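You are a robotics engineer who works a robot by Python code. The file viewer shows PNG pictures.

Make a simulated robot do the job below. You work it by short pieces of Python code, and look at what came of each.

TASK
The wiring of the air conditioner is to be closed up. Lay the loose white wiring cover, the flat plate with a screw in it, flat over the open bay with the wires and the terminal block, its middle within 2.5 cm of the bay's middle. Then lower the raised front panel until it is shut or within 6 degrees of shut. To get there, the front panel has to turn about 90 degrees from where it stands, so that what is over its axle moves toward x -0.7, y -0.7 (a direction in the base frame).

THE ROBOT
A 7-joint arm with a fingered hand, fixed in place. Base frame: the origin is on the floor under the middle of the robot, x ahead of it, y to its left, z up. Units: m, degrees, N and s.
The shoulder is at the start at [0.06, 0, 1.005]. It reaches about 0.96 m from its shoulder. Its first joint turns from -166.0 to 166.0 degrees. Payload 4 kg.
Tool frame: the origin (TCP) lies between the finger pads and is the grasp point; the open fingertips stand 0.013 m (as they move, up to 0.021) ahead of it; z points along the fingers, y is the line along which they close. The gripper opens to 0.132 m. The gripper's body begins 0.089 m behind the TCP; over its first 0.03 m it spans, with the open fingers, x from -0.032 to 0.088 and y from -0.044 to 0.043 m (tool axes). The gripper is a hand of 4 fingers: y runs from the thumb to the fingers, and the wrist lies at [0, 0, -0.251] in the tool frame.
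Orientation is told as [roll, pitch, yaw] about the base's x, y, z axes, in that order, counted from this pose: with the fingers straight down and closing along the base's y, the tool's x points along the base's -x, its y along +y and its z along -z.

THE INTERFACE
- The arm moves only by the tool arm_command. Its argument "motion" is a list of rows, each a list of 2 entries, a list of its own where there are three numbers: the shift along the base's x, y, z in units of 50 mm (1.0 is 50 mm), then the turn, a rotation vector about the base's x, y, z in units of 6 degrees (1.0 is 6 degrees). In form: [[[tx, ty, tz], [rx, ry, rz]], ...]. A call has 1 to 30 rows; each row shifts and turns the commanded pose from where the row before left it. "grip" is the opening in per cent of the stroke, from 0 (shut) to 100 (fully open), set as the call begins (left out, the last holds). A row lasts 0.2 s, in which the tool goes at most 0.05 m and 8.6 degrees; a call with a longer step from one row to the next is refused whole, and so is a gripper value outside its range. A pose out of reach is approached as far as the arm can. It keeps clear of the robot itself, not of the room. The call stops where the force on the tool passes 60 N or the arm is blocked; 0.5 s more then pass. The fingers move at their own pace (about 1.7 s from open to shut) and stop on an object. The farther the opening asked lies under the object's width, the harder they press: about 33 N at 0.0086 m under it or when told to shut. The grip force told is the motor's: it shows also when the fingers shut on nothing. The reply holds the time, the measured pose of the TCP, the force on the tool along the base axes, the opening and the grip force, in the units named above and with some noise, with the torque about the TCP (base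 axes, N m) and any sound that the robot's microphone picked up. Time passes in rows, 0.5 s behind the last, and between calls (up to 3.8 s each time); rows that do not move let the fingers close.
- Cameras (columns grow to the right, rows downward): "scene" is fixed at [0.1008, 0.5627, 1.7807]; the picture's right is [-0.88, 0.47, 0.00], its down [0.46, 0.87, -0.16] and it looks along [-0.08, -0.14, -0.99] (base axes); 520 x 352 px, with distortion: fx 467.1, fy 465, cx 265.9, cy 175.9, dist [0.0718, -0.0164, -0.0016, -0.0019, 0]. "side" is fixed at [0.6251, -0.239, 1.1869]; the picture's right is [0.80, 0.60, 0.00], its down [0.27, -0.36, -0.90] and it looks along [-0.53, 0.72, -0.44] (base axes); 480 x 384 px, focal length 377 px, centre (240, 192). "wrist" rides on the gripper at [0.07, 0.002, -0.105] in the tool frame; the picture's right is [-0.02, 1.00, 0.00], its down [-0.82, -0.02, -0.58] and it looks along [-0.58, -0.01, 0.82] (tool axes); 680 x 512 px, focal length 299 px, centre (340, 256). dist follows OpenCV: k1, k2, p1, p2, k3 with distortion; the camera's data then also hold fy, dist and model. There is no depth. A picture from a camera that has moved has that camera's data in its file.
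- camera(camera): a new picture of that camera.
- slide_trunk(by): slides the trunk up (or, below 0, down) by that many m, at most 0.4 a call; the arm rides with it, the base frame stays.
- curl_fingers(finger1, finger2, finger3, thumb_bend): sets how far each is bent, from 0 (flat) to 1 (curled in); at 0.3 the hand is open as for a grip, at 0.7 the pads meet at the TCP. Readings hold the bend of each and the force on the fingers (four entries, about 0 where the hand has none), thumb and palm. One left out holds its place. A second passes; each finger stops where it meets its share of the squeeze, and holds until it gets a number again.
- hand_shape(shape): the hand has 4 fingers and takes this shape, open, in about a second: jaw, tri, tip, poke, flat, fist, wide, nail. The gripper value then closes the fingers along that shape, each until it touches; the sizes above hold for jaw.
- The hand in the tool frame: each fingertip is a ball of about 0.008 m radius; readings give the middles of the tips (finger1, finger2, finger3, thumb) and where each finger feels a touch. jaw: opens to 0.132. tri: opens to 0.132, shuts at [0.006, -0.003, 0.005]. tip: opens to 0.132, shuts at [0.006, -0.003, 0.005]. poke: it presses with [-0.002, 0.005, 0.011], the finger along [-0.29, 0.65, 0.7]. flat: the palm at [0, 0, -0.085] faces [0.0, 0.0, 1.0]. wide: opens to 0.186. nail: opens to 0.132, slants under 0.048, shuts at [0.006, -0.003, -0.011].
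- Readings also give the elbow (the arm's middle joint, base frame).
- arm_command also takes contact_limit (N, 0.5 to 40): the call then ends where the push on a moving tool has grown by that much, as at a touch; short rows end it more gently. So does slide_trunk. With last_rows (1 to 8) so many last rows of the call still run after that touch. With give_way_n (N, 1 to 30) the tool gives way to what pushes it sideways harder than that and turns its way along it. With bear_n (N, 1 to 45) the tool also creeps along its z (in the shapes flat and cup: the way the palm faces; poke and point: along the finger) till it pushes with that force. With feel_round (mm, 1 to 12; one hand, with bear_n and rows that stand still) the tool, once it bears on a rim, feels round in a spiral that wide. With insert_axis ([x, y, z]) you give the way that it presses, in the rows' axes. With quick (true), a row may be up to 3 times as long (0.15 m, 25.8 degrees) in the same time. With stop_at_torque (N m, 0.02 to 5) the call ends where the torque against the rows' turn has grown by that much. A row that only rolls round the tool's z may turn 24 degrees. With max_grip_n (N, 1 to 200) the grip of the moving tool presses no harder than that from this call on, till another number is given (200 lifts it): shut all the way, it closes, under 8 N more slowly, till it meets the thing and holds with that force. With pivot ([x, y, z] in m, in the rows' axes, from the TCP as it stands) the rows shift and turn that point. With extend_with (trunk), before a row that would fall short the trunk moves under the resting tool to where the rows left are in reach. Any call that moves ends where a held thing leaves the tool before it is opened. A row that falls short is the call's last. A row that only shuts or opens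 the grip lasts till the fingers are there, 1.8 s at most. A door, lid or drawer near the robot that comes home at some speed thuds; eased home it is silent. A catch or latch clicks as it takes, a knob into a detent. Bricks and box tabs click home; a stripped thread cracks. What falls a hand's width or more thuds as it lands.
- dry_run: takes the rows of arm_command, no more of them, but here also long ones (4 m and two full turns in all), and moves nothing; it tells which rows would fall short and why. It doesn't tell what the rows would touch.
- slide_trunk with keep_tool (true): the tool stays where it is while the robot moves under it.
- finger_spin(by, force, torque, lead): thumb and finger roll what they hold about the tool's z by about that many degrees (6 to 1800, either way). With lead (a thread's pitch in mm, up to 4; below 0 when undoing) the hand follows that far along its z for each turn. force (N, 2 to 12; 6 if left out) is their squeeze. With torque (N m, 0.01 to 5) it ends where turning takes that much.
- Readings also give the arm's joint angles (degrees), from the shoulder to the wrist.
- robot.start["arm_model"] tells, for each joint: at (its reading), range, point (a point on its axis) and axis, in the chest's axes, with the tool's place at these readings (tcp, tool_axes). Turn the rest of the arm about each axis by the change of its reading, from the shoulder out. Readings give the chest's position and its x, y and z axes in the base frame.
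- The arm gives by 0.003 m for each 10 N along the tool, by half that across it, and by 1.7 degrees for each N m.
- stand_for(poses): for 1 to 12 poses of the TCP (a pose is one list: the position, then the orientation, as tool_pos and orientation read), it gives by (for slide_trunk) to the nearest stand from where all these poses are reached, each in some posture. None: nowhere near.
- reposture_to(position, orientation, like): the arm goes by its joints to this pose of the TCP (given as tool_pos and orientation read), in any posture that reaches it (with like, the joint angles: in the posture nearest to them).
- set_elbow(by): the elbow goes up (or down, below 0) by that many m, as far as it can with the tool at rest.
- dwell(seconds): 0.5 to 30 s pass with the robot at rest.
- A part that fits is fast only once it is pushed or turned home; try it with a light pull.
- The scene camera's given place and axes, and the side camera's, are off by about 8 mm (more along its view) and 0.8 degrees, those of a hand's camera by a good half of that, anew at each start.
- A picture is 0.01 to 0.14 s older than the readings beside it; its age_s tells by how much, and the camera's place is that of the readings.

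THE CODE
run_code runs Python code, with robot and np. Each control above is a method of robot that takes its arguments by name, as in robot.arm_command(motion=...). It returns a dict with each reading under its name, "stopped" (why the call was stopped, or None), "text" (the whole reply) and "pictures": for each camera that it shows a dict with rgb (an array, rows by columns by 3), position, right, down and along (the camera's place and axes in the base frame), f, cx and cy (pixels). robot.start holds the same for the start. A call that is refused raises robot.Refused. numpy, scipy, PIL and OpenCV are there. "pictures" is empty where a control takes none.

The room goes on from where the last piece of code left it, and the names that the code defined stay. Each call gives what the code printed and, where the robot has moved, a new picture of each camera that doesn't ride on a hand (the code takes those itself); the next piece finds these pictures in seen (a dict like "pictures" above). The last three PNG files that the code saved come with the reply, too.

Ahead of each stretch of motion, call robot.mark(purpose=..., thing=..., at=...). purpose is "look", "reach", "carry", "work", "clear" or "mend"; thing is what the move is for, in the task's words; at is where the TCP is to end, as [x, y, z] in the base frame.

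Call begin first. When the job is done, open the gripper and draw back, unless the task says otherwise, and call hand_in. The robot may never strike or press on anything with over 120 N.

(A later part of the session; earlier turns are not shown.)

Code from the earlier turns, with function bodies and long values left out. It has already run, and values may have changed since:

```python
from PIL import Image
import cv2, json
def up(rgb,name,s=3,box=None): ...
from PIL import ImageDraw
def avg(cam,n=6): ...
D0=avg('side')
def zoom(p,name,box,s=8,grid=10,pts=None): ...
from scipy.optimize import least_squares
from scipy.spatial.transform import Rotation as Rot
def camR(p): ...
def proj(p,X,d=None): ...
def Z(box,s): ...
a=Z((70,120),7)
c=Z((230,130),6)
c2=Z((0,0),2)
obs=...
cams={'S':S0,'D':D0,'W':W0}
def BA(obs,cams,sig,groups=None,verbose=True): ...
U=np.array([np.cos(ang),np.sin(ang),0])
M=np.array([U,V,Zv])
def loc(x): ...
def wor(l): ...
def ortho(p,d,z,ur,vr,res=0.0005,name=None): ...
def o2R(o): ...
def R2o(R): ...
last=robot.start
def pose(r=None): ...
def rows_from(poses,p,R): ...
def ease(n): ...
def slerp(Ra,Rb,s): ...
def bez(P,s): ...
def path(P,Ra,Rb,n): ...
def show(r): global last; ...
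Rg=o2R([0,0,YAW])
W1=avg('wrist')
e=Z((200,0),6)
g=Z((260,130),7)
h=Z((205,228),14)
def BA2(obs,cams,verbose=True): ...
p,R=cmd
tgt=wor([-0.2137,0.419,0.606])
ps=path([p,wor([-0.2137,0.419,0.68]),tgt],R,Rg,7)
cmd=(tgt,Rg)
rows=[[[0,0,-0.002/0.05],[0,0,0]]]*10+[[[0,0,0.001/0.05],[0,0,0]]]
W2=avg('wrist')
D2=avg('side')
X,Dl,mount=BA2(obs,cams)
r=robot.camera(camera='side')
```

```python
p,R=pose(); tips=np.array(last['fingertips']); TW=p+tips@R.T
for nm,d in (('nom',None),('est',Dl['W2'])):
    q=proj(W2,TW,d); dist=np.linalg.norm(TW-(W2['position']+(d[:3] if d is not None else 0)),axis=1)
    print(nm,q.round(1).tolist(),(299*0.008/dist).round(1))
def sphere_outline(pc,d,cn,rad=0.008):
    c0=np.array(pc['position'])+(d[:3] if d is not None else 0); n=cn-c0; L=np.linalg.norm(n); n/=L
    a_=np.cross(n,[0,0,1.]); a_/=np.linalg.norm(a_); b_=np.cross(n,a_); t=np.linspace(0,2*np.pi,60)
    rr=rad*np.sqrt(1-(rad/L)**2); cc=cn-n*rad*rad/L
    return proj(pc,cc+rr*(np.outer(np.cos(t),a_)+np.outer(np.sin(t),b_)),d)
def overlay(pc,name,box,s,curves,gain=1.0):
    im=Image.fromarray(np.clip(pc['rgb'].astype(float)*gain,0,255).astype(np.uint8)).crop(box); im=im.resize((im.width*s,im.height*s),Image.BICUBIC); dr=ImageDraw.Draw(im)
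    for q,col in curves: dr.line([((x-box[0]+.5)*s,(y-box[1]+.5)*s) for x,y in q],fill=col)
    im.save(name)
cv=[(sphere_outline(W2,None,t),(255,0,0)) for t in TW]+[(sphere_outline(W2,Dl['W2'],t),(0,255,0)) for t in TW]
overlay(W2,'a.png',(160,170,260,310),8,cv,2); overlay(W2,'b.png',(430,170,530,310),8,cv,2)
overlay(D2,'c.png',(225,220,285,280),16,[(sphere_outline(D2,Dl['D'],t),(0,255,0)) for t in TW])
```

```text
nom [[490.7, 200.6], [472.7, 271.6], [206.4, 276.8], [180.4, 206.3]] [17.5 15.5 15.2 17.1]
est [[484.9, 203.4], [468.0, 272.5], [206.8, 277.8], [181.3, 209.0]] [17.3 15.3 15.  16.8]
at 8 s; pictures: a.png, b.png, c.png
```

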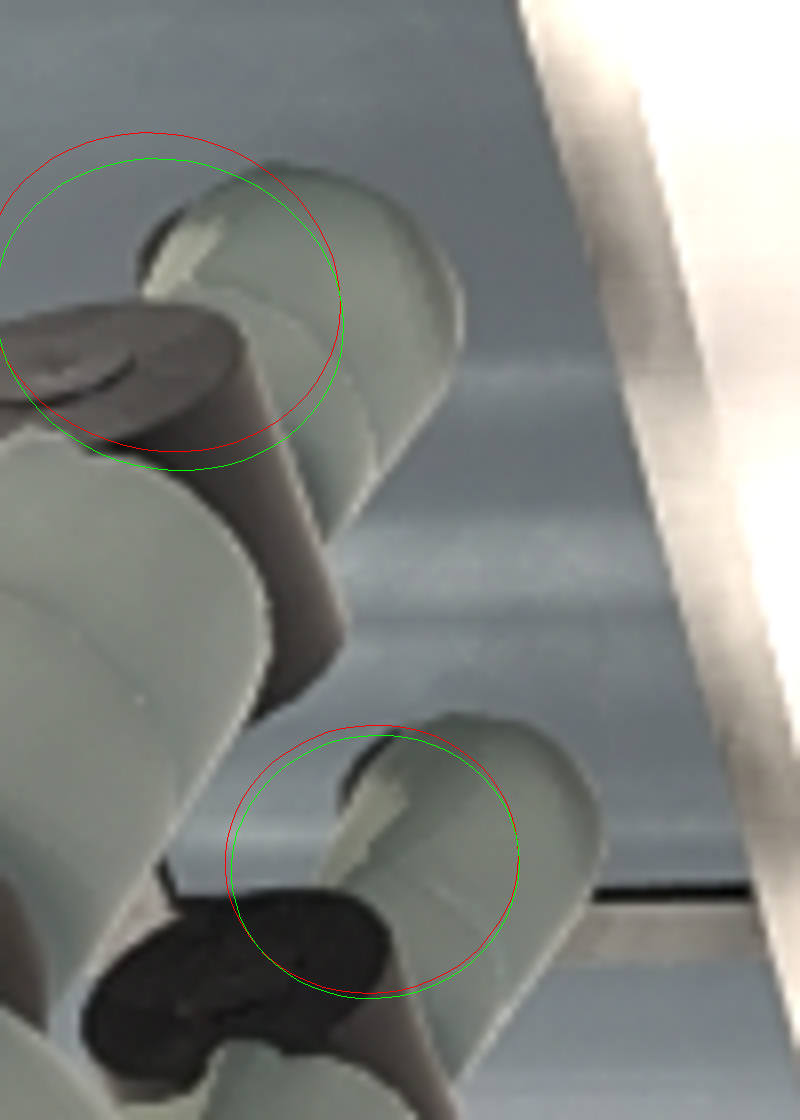

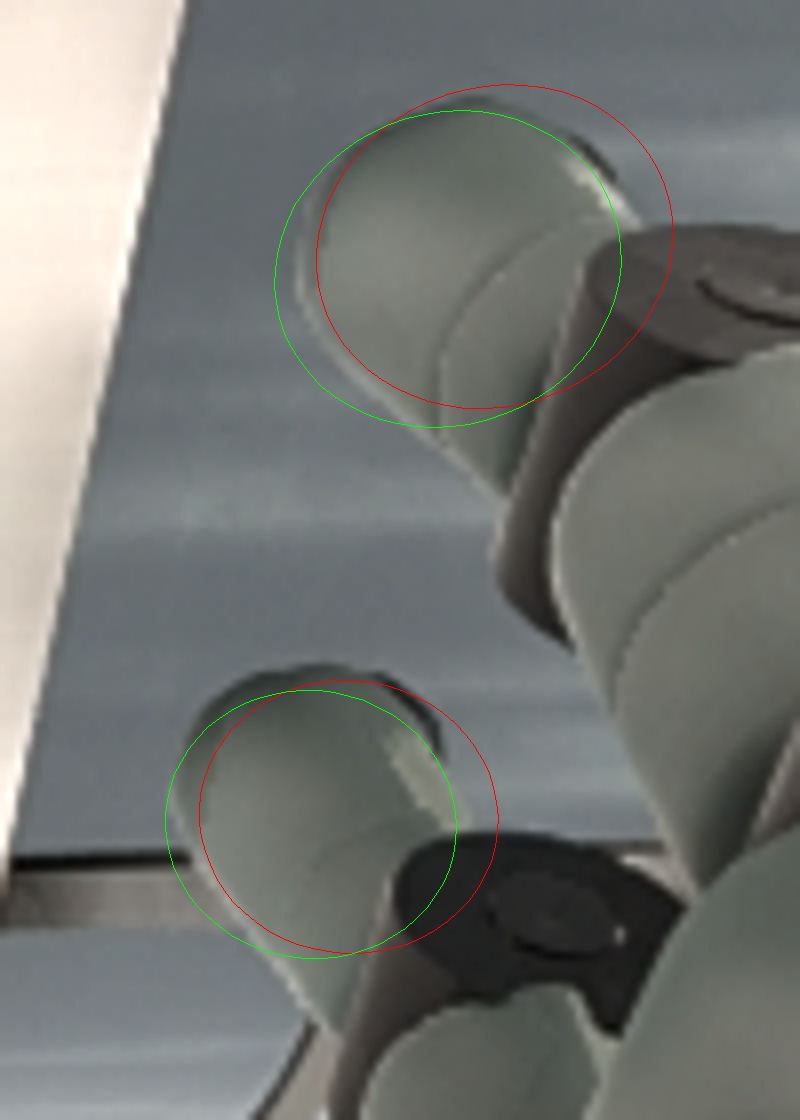

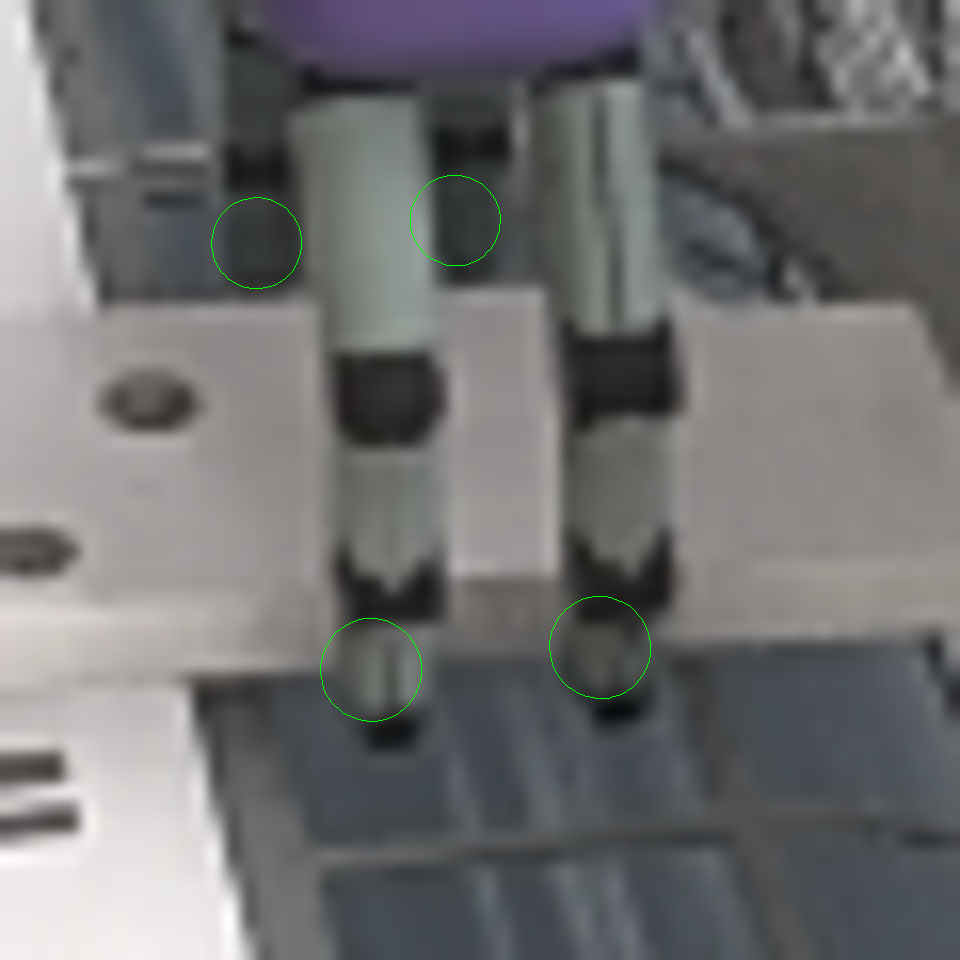

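```python
robot.mark(purpose='reach',thing='white wiring cover',at=list(last['tool_pos']))
r=robot.arm_command(motion=[[[0,0,0],[0,0,0]]],grip=0,max_grip_n=7); show(r); print(r['text'])
W3=avg('wrist'); up(W3['rgb'],'wrist.png',2)
D3=avg('side'); zoom(D3,'b.png',(195,190,315,290),10)
```

```text
stopped None t 9.1 loc [-0.2151  0.4199  0.6021] pos [0.1433, 0.4495, 0.6021] ori [-0.1, -0.1, 45.2]
 F [-0.9, 0.2, 1.6] Floc [-0.8 -0.5  1.6] T [-0.06, -0.09, 0.03] w 0.0839 gf 6.4 ff [5.0, 4.9, 4.5, 0.0, 3.5, 0.1]
 tips [[0.0171, 0.0478, 0.0046], [-0.0179, 0.0484, 0.0053], [-0.0179, -0.0502, 0.0044], [0.0184, -0.0525, 0.0054]] q [-76.1, 59.2, 4.2, 106.1, -13.8, 15.3, -43.6] elbow [0.1381, 0.3271, 1.1629]
time_s: 9.1
tool_pos: [0.1433, 0.4495, 0.6021]
orientation: [-0.1, -0.1, 45.2]
wrist_force: [-0.9, 0.2, 1.6]
mean force: [-0.05, -0.06, 0.26]
torque: [-0.06, -0.09, 0.03]
width: 0.0839
gripper_force: 6.4
shape: jaw
bend: [0.46, 0.45, 0.45, 0.44]
finger forces: [5.0, 4.9, 4.5, 0.0, 3.5, 0.1]
fingertips: [[0.0171, 0.0478, 0.0046], [-0.0179, 0.0484, 0.0053], [-0.0179, -0.0502, 0.0044], [0.0184, -0.0525, 0.0054]]
touch: [[0.0182, 0.0418, 0.0059], [-0.0174, 0.0425, 0.006], [-0.0183, -0.0458, 0.009], [0.0191, -0.0484, 0.0099]]
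joint angles: [-76.1, 59.2, 4.2, 106.1, -13.8, 15.3, -43.6]
elbow: [0.1381, 0.3271, 1.1629]
joints allow a turn about the tool's z of: [240.0, -170.0]
trunk travel left (down, up): [-0.45, 0.14]
chest position: [-0.0004, 0.0006, 1.0052]
chest axes: [[1.0, 0.0002, 0.0], [-0.0002, 1.0, -0.0001], [0.0, 0.0001, 1.0]]
at 9 s; pictures: scene, side, wrist.png, b.png
```

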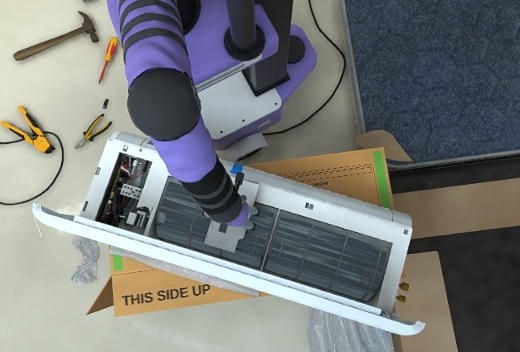

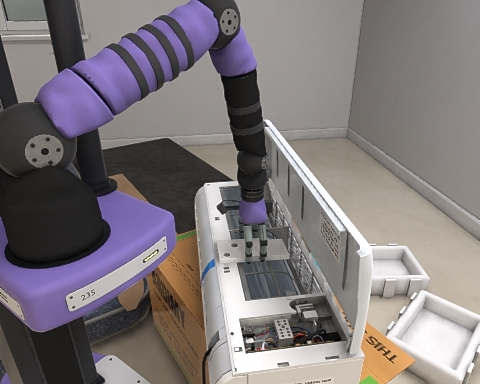

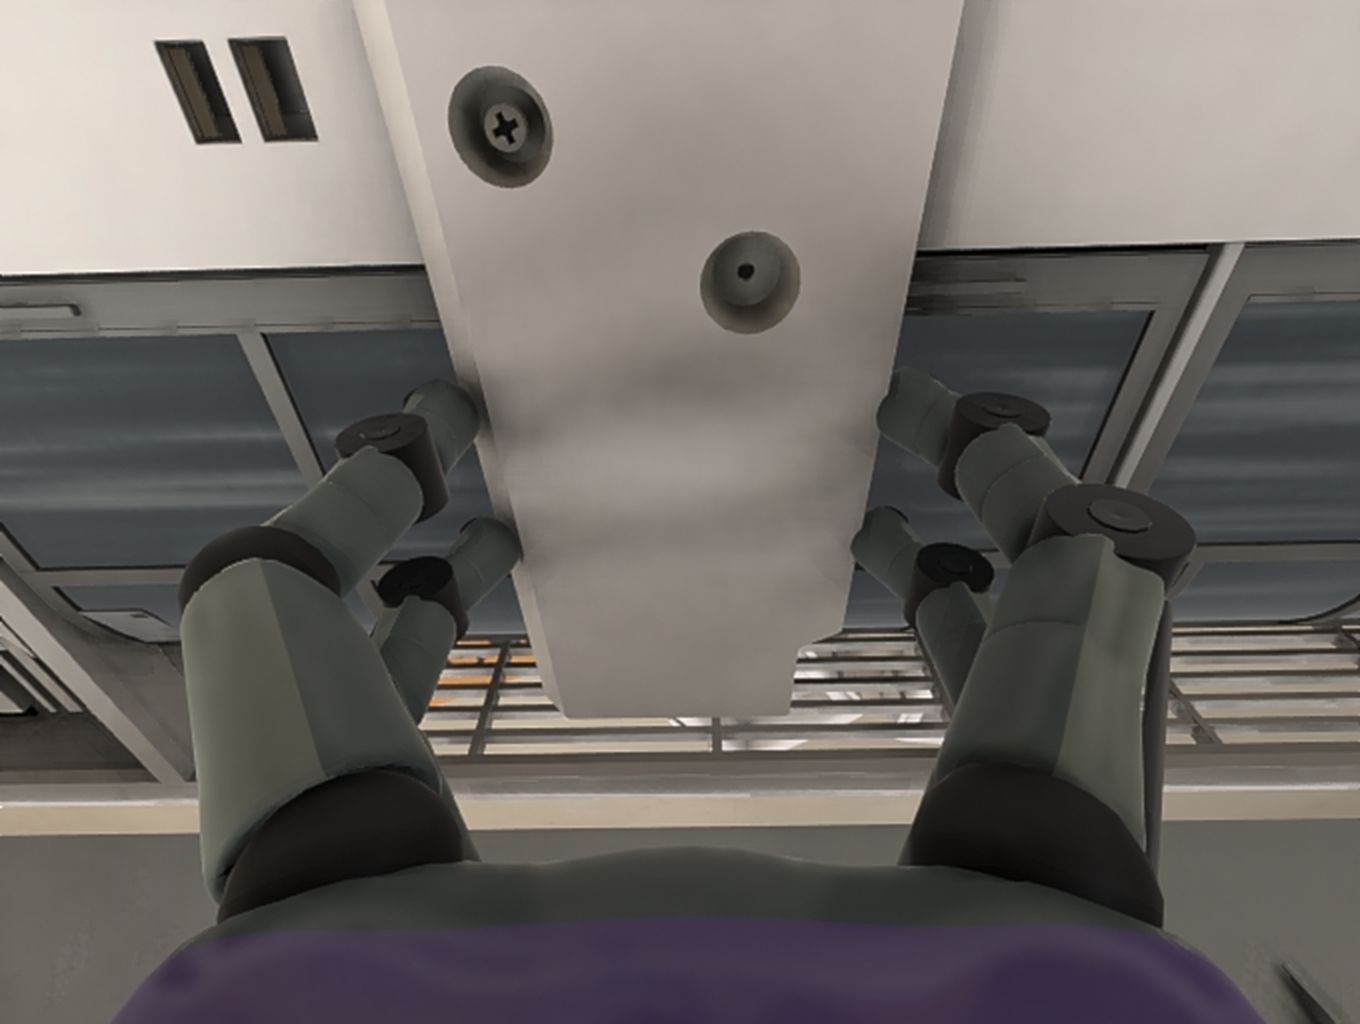

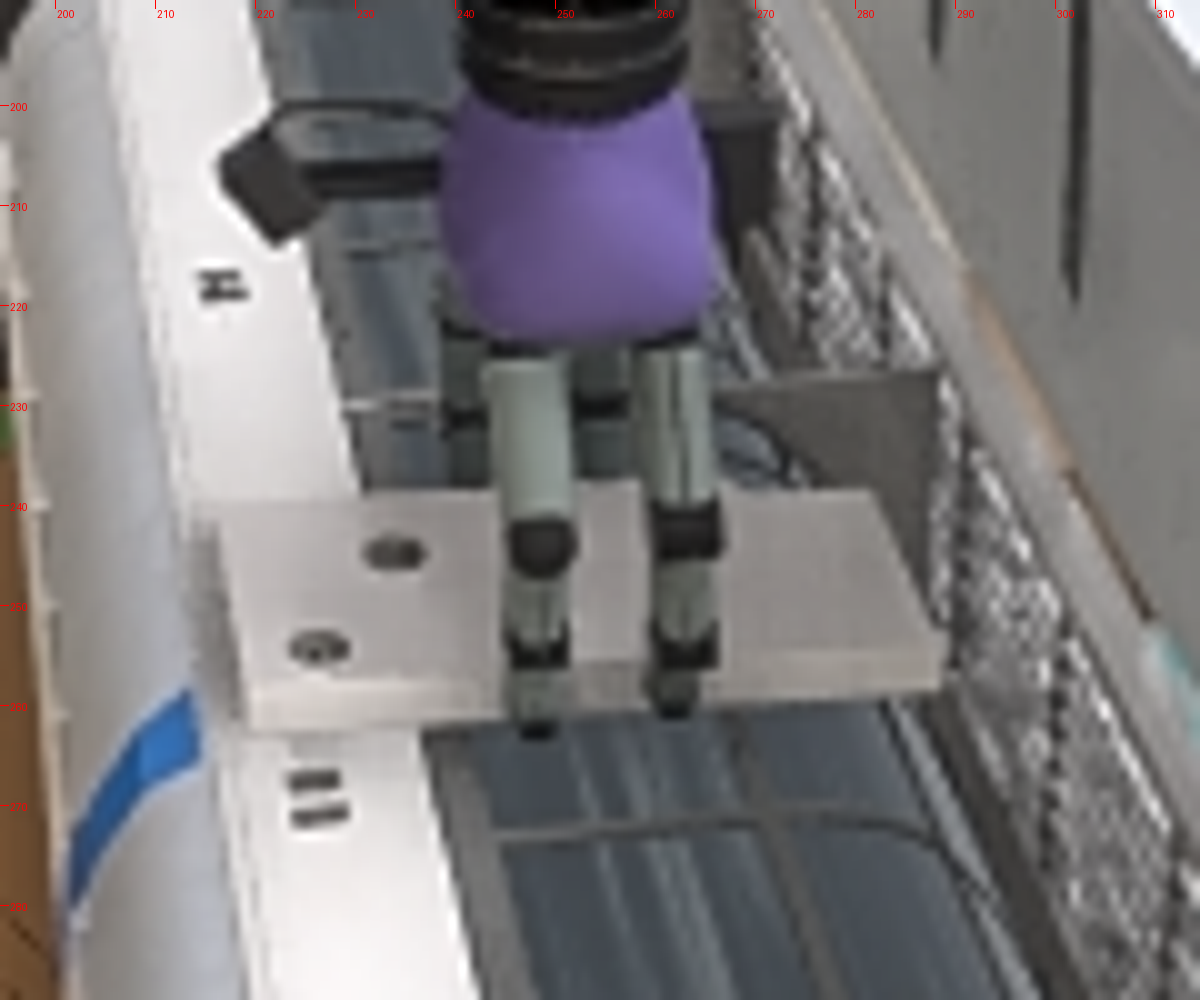

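```python
robot.mark(purpose='carry',thing='white wiring cover',at=wor([0.071,0.44,0.605]).round(4).tolist())
p=wor([-0.214,0.4197,0.6012]); R=Rg
Rl=Rot.from_rotvec(U*np.radians(2.3)).as_matrix()@Rg
tgt=p+np.array([0,0,0.015])
ps=path([p,tgt],R,Rl,5)
r=robot.arm_command(motion=rows_from(ps,p,R)); show(r); print(r['text'])
cmd=(tgt,Rl)
W4=avg('wrist',3); up(W4['rgb'],'wrist.png',2)
D4=avg('side',3); zoom(D4,'b.png',(195,190,315,290),10)
```

```text
stopped stopped in row 5: the held thing left the tool; the commanded pose is now the measured one t 10.8 loc [-0.2144  0.4188  0.6162] pos [0.143, 0.4482, 0.6162] ori [0.1, -2.2, 45.4]
 F [0.1, -0.9, 0.2] Floc [ 0.7 -0.6  0.2] T [0.0, 0.04, 0.0] w 0.0475 gf 0.1 ff [0.0, 0.0, 0.1, 0.0, 0.0, 0.0]
 tips [[0.0183, 0.0269, 0.0052], [-0.0179, 0.0275, 0.0051], [-0.0188, -0.0285, 0.0051], [0.018, -0.0352, 0.0051]] q [-78.1, 56.4, 2.4, 109.1, -14.0, 13.0, -42.3] elbow [0.1262, 0.3223, 1.1785]
time_s: 10.8
tool_pos: [0.143, 0.4482, 0.6162]
orientation: [0.1, -2.2, 45.4]
wrist_force: [0.1, -0.9, 0.2]
torque: [0.0, 0.04, 0.0]
width: 0.0475
gripper_force: 0.1
shape: jaw
bend: [0.58, 0.58, 0.58, 0.53]
finger forces: [0.0, 0.0, 0.1, 0.0, 0.0, 0.0]
fingertips: [[0.0183, 0.0269, 0.0052], [-0.0179, 0.0275, 0.0051], [-0.0188, -0.0285, 0.0051], [0.018, -0.0352, 0.0051]]
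joint angles: [-78.1, 56.4, 2.4, 109.1, -14.0, 13.0, -42.3]
elbow: [0.1262, 0.3223, 1.1785]
joints allow a turn about the tool's z of: [220.0, -180.0]
trunk travel left (down, up): [-0.45, 0.14]
chest position: [-0.0003, 0.0007, 1.0052]
chest axes: [[1.0, 0.0001, -0.0001], [-0.0001, 1.0, -0.0002], [0.0001, 0.0002, 1.0]]
stopped in row 5: the held thing left the tool; the commanded pose is now the measured one
at 12 s; pictures: scene, side, wrist.png, b.png
```

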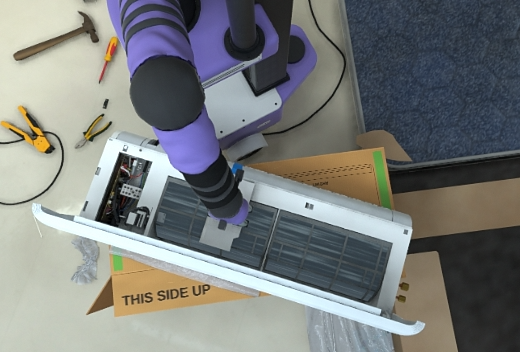

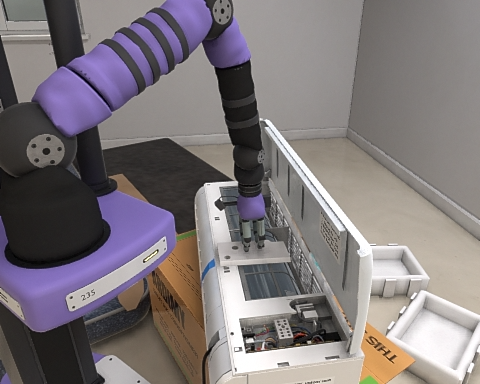

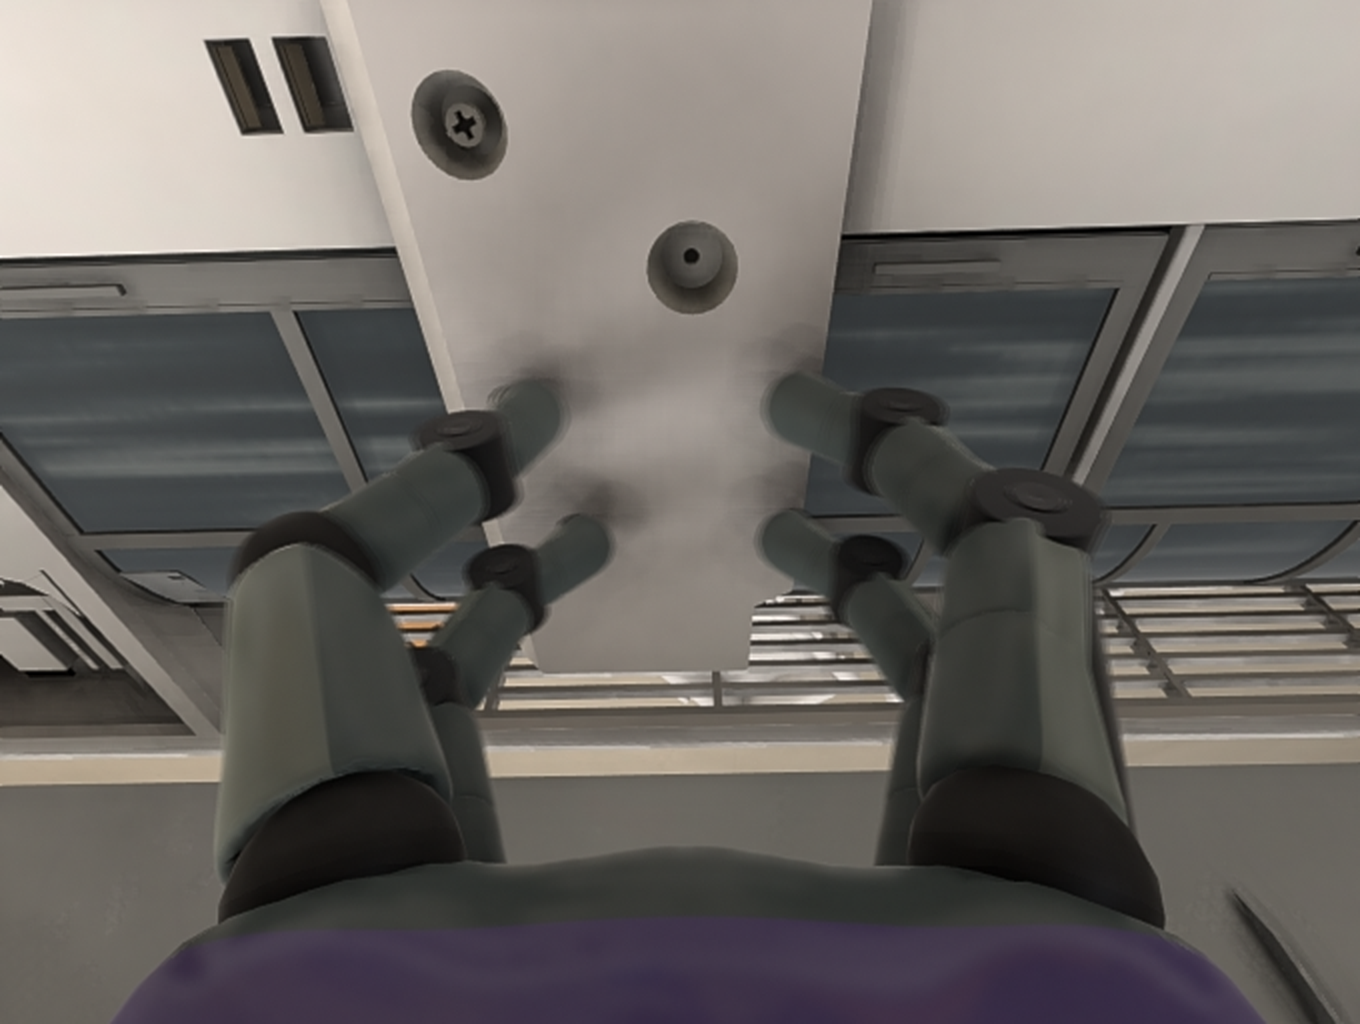

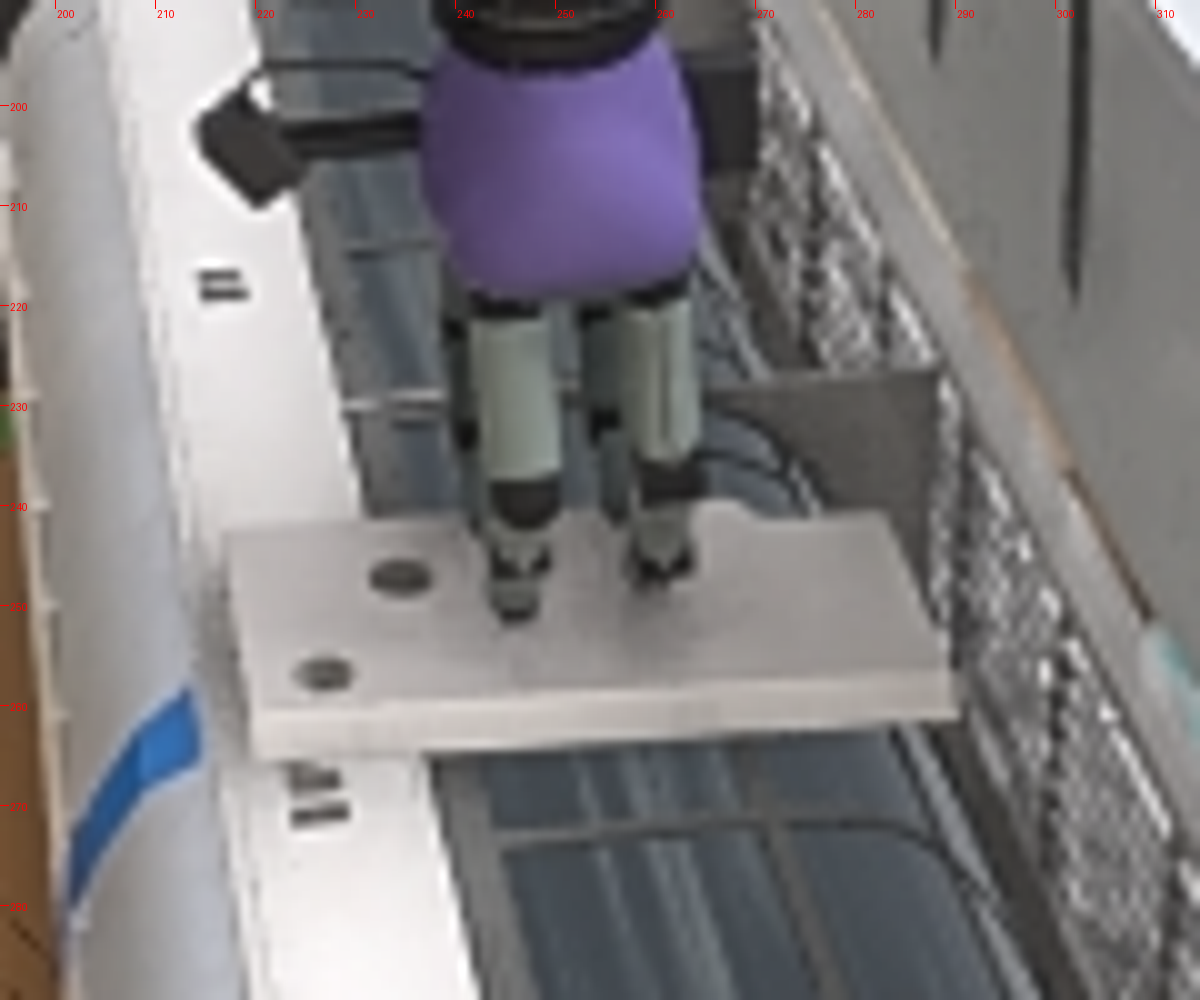

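```python
last=robot.camera(camera='wrist') and last
W5=avg('wrist'); D5=avg('side'); S5=avg('scene')
def orthoU(p,d,u,vr,zr,res=0.0002,name=None):
    vs=np.arange(vr[0],vr[1],res); zs=np.arange(zr[1],zr[0],-res)
    vv,zz=np.meshgrid(vs,zs); P=np.c_[np.full(vv.size,u),vv.ravel(),zz.ravel()]@M
    q=proj(p,P,d).astype(np.float32)
    im=cv2.remap(p['rgb'],q[:,0].reshape(vv.shape),q[:,1].reshape(vv.shape),cv2.INTER_CUBIC)
    im=Image.fromarray(im); dr=ImageDraw.Draw(im)
    for v in np.arange(np.ceil(vr[0]/0.02)*0.02,vr[1],0.02):
        x=(v-vr[0])/res; dr.line([(x,0),(x,8)],fill=(255,0,0)); dr.text((x-8,10),'%.2f'%v,fill=(255,0,0))
    for z in np.arange(np.ceil(zr[0]/0.01)*0.01,zr[1],0.01):
        y=(zr[1]-z)/res; dr.line([(0,y),(8,y)],fill=(255,0,0)); dr.text((10,y-5),'%.2f'%z,fill=(255,0,0))
    if name: im.save(name)
    return im
orthoU(D0,Dl['D'],-0.1226,(0.30,0.58),(0.49,0.62),0.0002,'a.png')
orthoU(W2,Dl['W2'],-0.025,(0.30,0.58),(0.49,0.62),0.0002,'b.png')
up(W5['rgb'],'wrist.png',2)
```

```text
at 12 s; pictures: a.png, b.png, wrist.png
```

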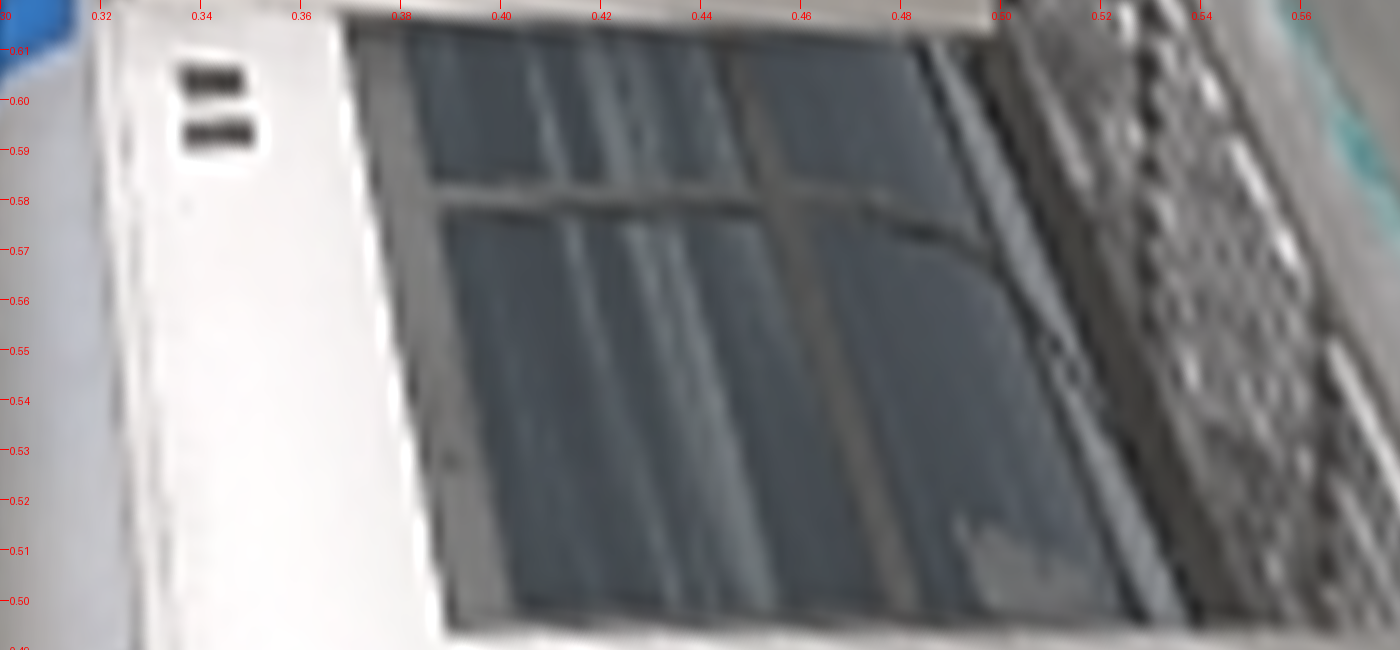

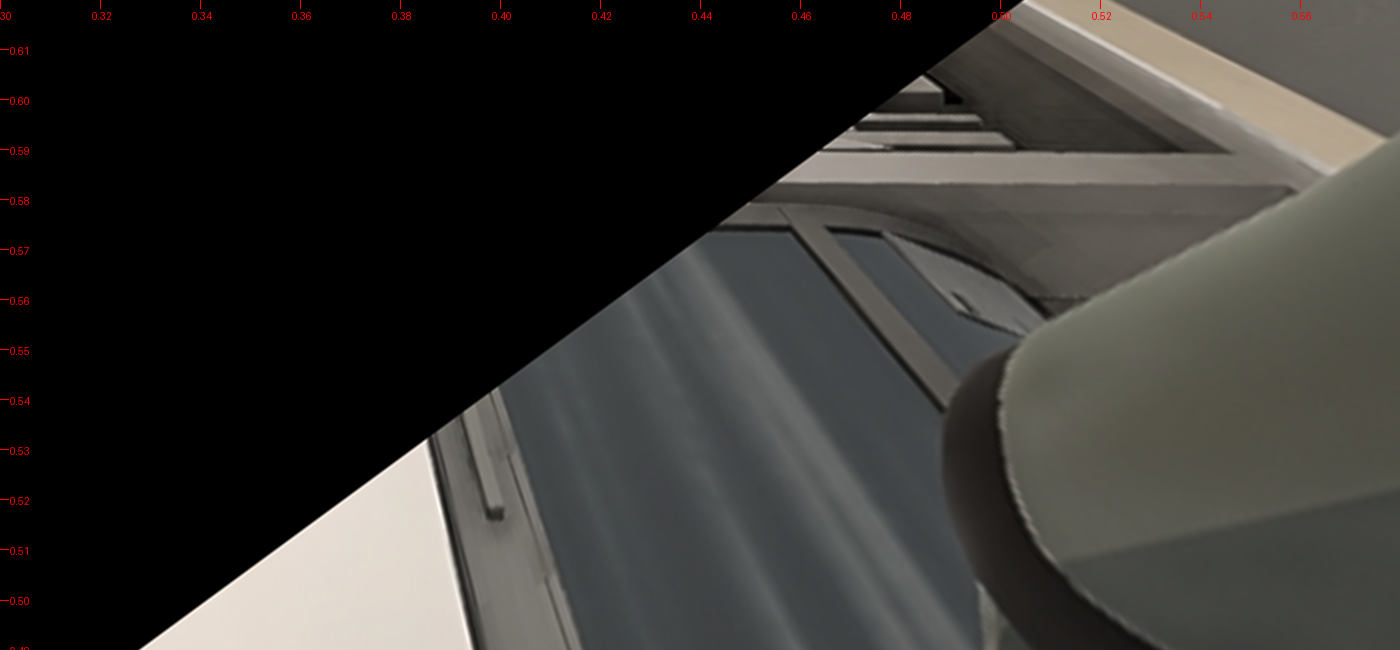

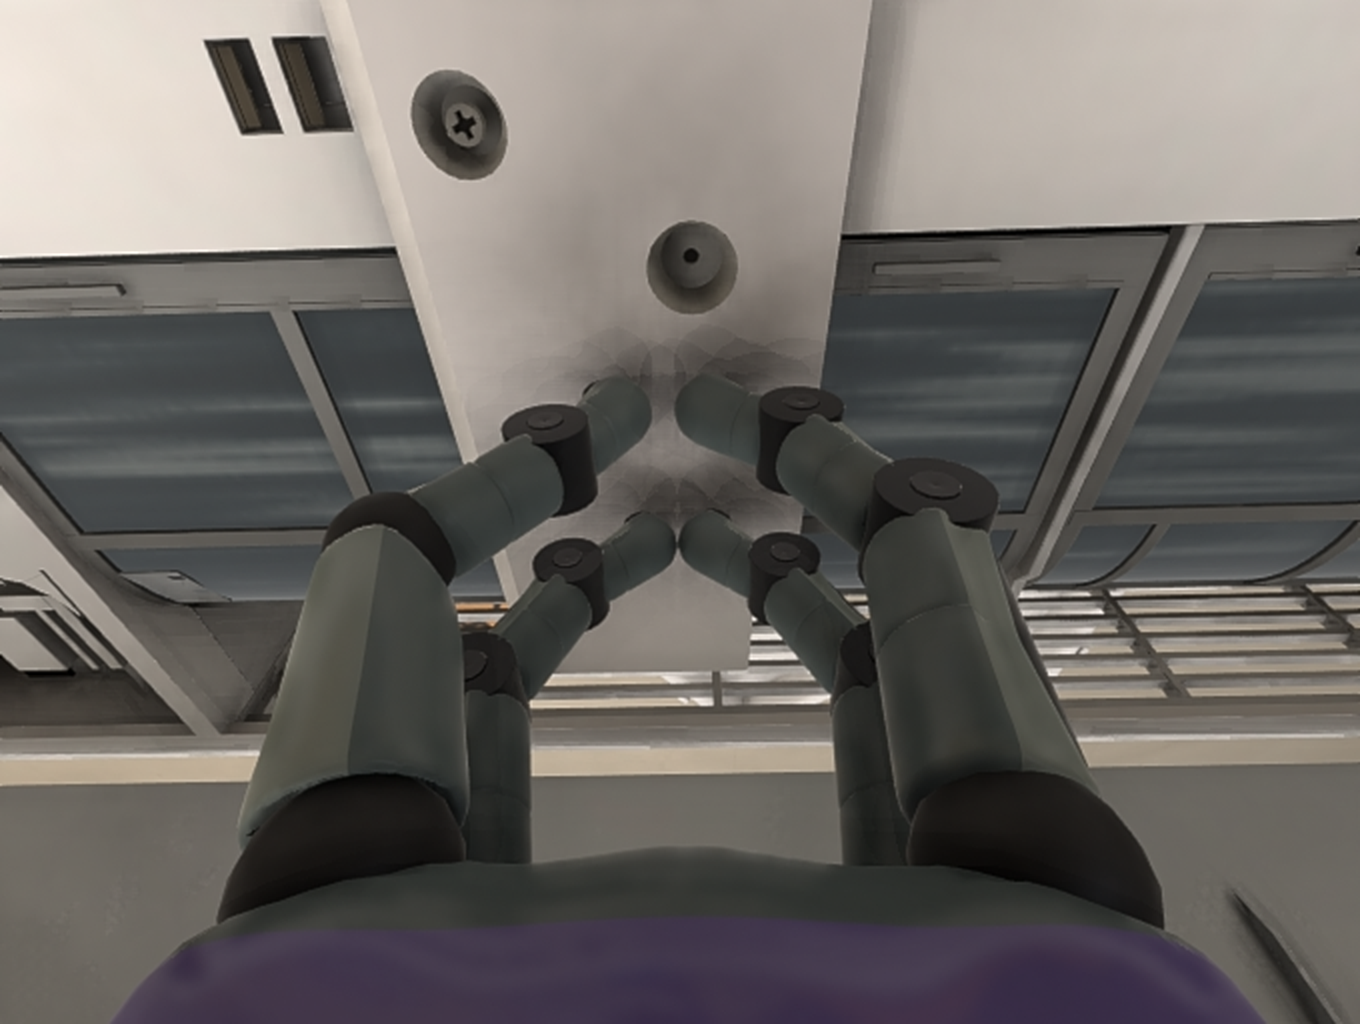

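```python
def wd(p):
    R=camR(p); return np.r_[R.T@mount[:3],R.T@mount[3:]]
def ray(p,uv,d=None):
    R=camR(p); c0=np.array(p['position'],float)
    if d is not None: R=R@Rot.from_rotvec(d[3:]).as_matrix().T; c0=c0+d[:3]
    if p.get('dist') is not None:
        K=np.array([[p['f'],0,p['cx']],[0,p['fy'],p['cy']],[0,0,1]]); xy=cv2.undistortPoints(np.array([[uv]],float),K,np.array(p['dist']))[0,0]
    else: xy=np.array([(uv[0]-p['cx'])/p['f'],(uv[1]-p['cy'])/p['f']])
    return c0,R.T@np.r_[xy,1]
def onz(p,uv,z,d=None):
    c0,n=ray(p,uv,d); return c0+n*(z-c0[2])/n[2]
for n,uv,z in (('s1',c2(460,125),0.5955),('s2',c2(692,267),0.595),('cFL',c2(541,671),0.5885),('cFR',c2(748,669),0.5885),('k1',c2(205,39),0.5844),('k4',c2(325,36),0.5847),('edgeR',c2(873,0),0.597),('edgeR2',c2(826,350),0.594),('edgeL',c2(320,0),0.5875),('edgeL2',c2(470,470),0.583)):
    print(n,loc(onz(W5,uv,z,wd(W5))).round(4), loc(X[n]).round(4) if n in X else '')
ortho(S5,Dl['S'],0.593,(-0.32,0.14),(0.30,0.58),0.0004,'a.png')
```

```text
s1 [-0.178   0.3523  0.5955] [-0.1902  0.3505  0.5955]
s2 [-0.2185  0.3775  0.595 ] [-0.231   0.3758  0.595 ]
cFL [-0.1637  0.5137  0.5885] [-0.1759  0.5139  0.5879]
cFR [-0.2363  0.5148  0.5885] [-0.2488  0.5133  0.589 ]
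k1 [-0.1324  0.3391  0.5844] [-0.1318  0.338   0.5844]
k4 [-0.154   0.3392  0.5847] [-0.1537  0.3381  0.5849]
edgeR [-0.2476  0.3374  0.597 ] 
edgeR2 [-0.248   0.3962  0.594 ] 
edgeL [-0.1563  0.3346  0.5875] 
edgeL2 [-0.1568  0.4327  0.583 ]
at 12 s; pictures: a.png
```

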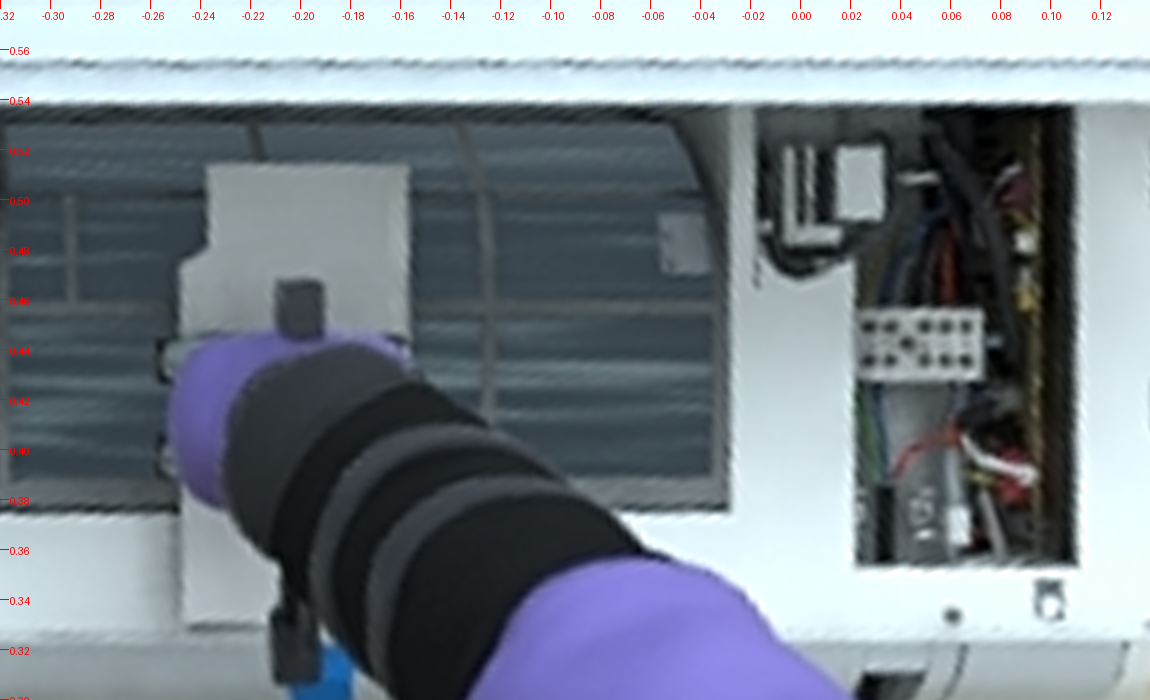

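```python
tipobs=np.array([(487.6,201.4),(468.2,268.9),(218.2,274.5),(197,208.9)])
def f_(t):
    d=Dl['W2'].copy(); d[:3]+=t; return (proj(W2,TW,d)-tipobs).ravel()
s=least_squares(f_,np.zeros(3)); print('shift loc',loc(s.x).round(4),s.fun.round(1))
```

```text
shift loc [ 0.0034 -0.0023  0.0056] [-1.3  1.1  1.6  0.1  0.6 -0.3 -0.6 -1. ]
at 12 s; pictures: none, as the robot has not moved
```

```python
OFF=np.array([0.003,-0.002,0.006])
robot.mark(purpose='mend',thing='white wiring cover',at=wor([-0.1995,0.404,0.598]).round(4).tolist())
p,R=pose()
mid=wor([-0.1995,0.404,0.617]); tgt=wor([-0.1995,0.404,0.602])
ps=path([p,mid],R,Rg,7)+path([mid,tgt],Rg,Rg,3)
r=robot.arm_command(motion=rows_from(ps,p,R),grip=81); show(r)
r=robot.arm_command(motion=[[[0,0,0],[0,0,0]]]*4,bear_n=4); show(r); print(r['text'])
W6=avg('wrist',3); up(W6['rgb'],'wrist.png',2)
```

```text
stopped None t 14.8 loc [-0.1989  0.4045  0.6028] pos [0.144, 0.4271, 0.6028] ori [-0.1, -0.1, 45.3]
 F [0.5, -0.6, -0.8] Floc [ 0.8 -0.1 -0.8] T [-0.01, -0.01, -0.02] w 0.1046 gf 0.1 ff [0.0, 0.0, 0.0, 0.0, 0.0, 0.0]
 tips [[0.0175, 0.0613, 0.0067], [-0.0175, 0.0616, 0.0051], [-0.0181, -0.0618, 0.0053], [0.0175, -0.0614, 0.006]] q [-76.0, 57.8, 3.4, 110.7, -14.5, 11.9, -43.2] elbow [0.1377, 0.3245, 1.1695]
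stopped None t 16.1 loc [-0.1999  0.406   0.5999] pos [0.1443, 0.4289, 0.5999] ori [0.1, -0.1, 45.3]
 F [-0.8, 0.9, 3.1] Floc [-1.2  0.1  3.1] T [-0.07, -0.11, -0.01] w 0.1056 gf 0.0 ff [0.7, 0.1, 2.3, 0.0, 0.3, 0.0]
 tips [[0.0175, 0.062, 0.0052], [-0.0175, 0.0616, 0.0051], [-0.0181, -0.0618, 0.0053], [0.0175, -0.0612, 0.0048]] q [-75.8, 58.3, 3.5, 110.5, -14.6, 11.6, -43.3] elbow [0.1381, 0.3224, 1.1662]
time_s: 16.1
tool_pos: [0.1443, 0.4289, 0.5999]
orientation: [0.1, -0.1, 45.3]
wrist_force: [-0.8, 0.9, 3.1]
mean force: [0.11, -0.07, 1.3]
torque: [-0.07, -0.11, -0.01]
width: 0.1056
gripper_force: 0.0
shape: jaw
bend: [0.37, 0.37, 0.37, 0.38]
finger forces: [0.7, 0.1, 2.3, 0.0, 0.3, 0.0]
fingertips: [[0.0175, 0.062, 0.0052], [-0.0175, 0.0616, 0.0051], [-0.0181, -0.0618, 0.0053], [0.0175, -0.0612, 0.0048]]
touch: [[0.0194, 0.0668, 0.013], -, [-0.0177, -0.0657, 0.0134], [0.0184, -0.0612, 0.0127]]
joint angles: [-75.8, 58.3, 3.5, 110.5, -14.6, 11.6, -43.3]
elbow: [0.1381, 0.3224, 1.1662]
joints allow a turn about the tool's z of: [260.0, -180.0]
trunk travel left (down, up): [-0.45, 0.14]
chest position: [-0.0003, 0.0006, 1.0052]
chest axes: [[1.0, 0.0001, -0.0001], [-0.0001, 1.0, 0.0], [0.0001, 0.0, 1.0]]
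at 16 s; pictures: scene, side, wrist.png
```

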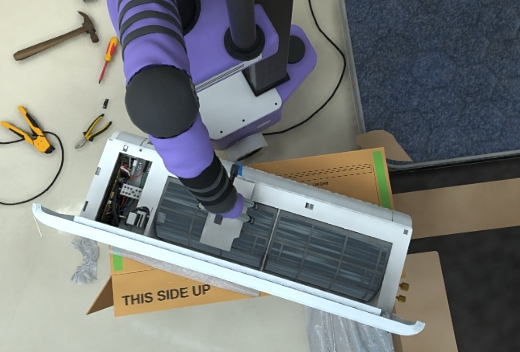

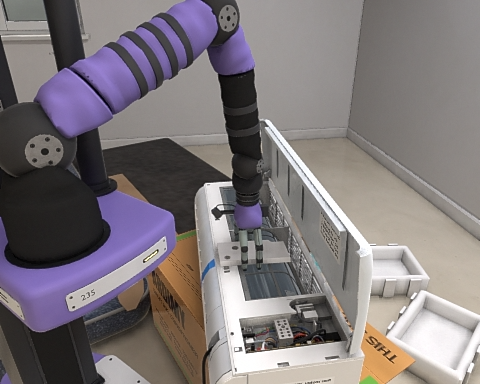

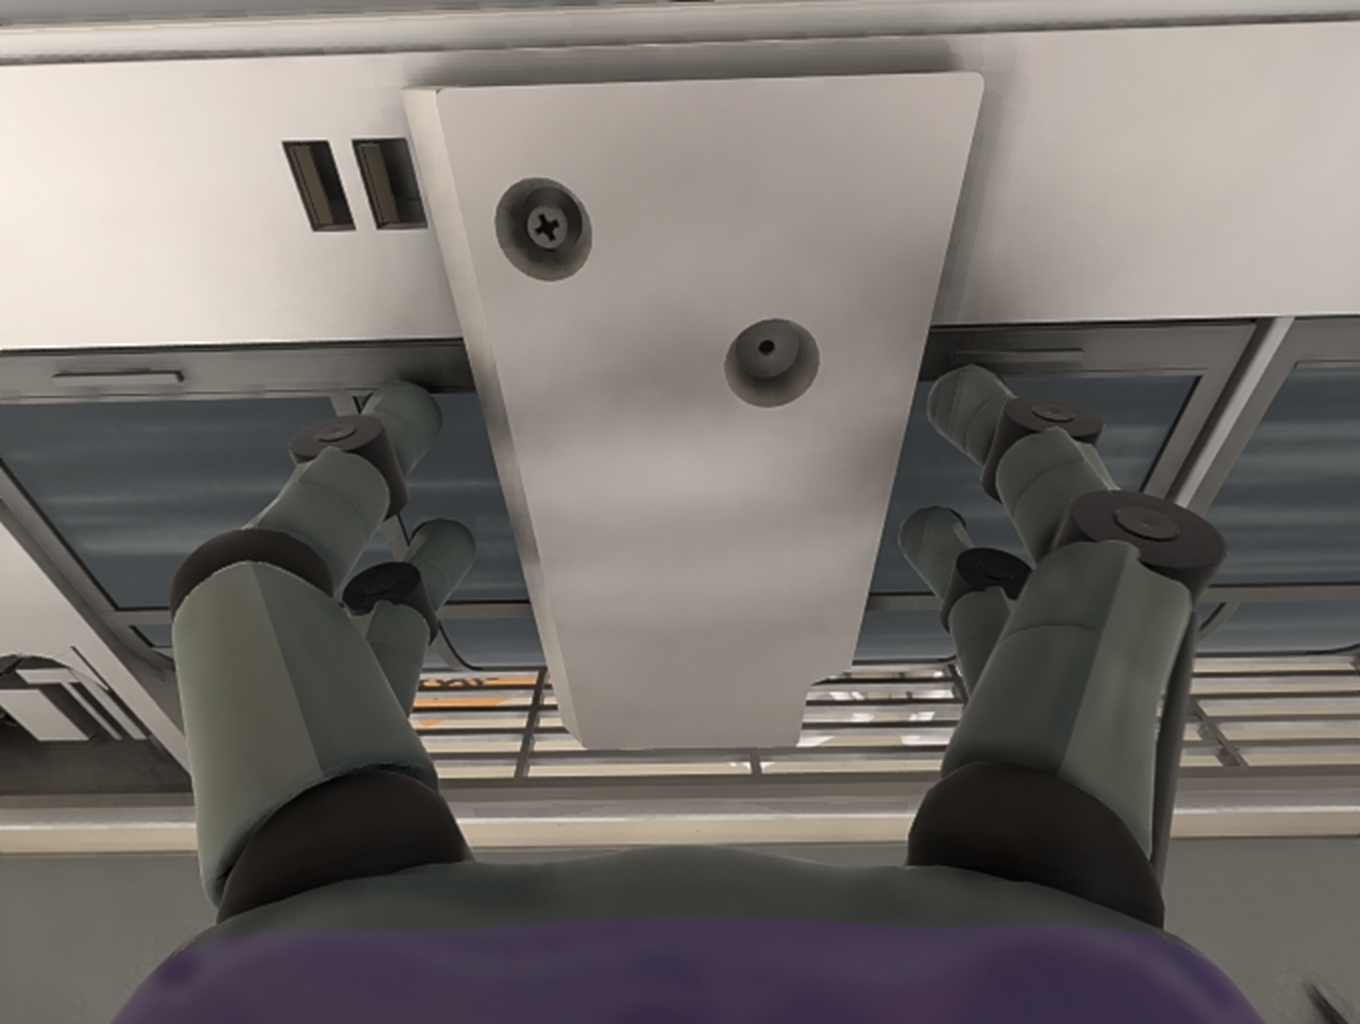

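```python
r=robot.arm_command(motion=[[[0,0,0],[0,0,0]]]*6,grip=0,max_grip_n=7,bear_n=4); show(r); print(r['text'])
W7=avg('wrist',3); up(W7['rgb'],'wrist.png',2)
def normals(r):
    for t,c_ in zip(r['fingertips'],r.get('touch') or []):
        try:
            d=np.array(c_,float)-t; print(d.round(4),'elev',round(float(np.degrees(np.arctan2(d[2],abs(d[1])))),1))
        except Exception as ex: print(c_)
normals(r)
```

```text
stopped None t 22.0 loc [-0.1982  0.4048  0.5998] pos [0.1447, 0.4269, 0.5998] ori [0.0, -0.2, 45.3]
 F [-0.8, 1.0, 5.2] Floc [-1.3  0.1  5.2] T [0.04, 0.04, 0.02] w 0.0846 gf 6.7 ff [6.8, 6.0, 4.4, 0.1, 3.9, 0.0]
 tips [[0.0183, 0.0492, 0.0053], [-0.0183, 0.0504, 0.0044], [-0.0175, -0.0503, 0.005], [0.018, -0.0521, 0.005]] q [-76.0, 58.2, 3.4, 110.5, -14.6, 11.7, -43.2] elbow [0.1389, 0.324, 1.1653]
time_s: 22.0
tool_pos: [0.1447, 0.4269, 0.5998]
orientation: [0.0, -0.2, 45.3]
wrist_force: [-0.8, 1.0, 5.2]
mean force: [-0.45, 0.15, 4.71]
torque: [0.04, 0.04, 0.02]
width: 0.0846
gripper_force: 6.7
shape: jaw
bend: [0.45, 0.45, 0.44, 0.44]
finger forces: [6.8, 6.0, 4.4, 0.1, 3.9, 0.0]
fingertips: [[0.0183, 0.0492, 0.0053], [-0.0183, 0.0504, 0.0044], [-0.0175, -0.0503, 0.005], [0.018, -0.0521, 0.005]]
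touch: [[0.0188, 0.0458, 0.0076], [-0.0174, 0.0455, 0.0071], [-0.0177, -0.046, 0.0088], [0.0193, -0.0482, 0.0093]]
joint angles: [-76.0, 58.2, 3.4, 110.5, -14.6, 11.7, -43.2]
elbow: [0.1389, 0.324, 1.1653]
joints allow a turn about the tool's z of: [260.0, -180.0]
trunk travel left (down, up): [-0.45, 0.14]
chest position: [-0.0004, 0.0005, 1.0052]
chest axes: [[1.0, 0.0001, 0.0], [-0.0001, 1.0, 0.0], [0.0, 0.0, 1.0]]
[ 0.0005 -0.0034  0.0023] elev 34.1
[ 0.0009 -0.0049  0.0027] elev 28.9
[-0.0002  0.0043  0.0038] elev 41.5
[0.0013 0.0039 0.0043] elev 47.8
at 22 s; pictures: scene, side, wrist.png
```

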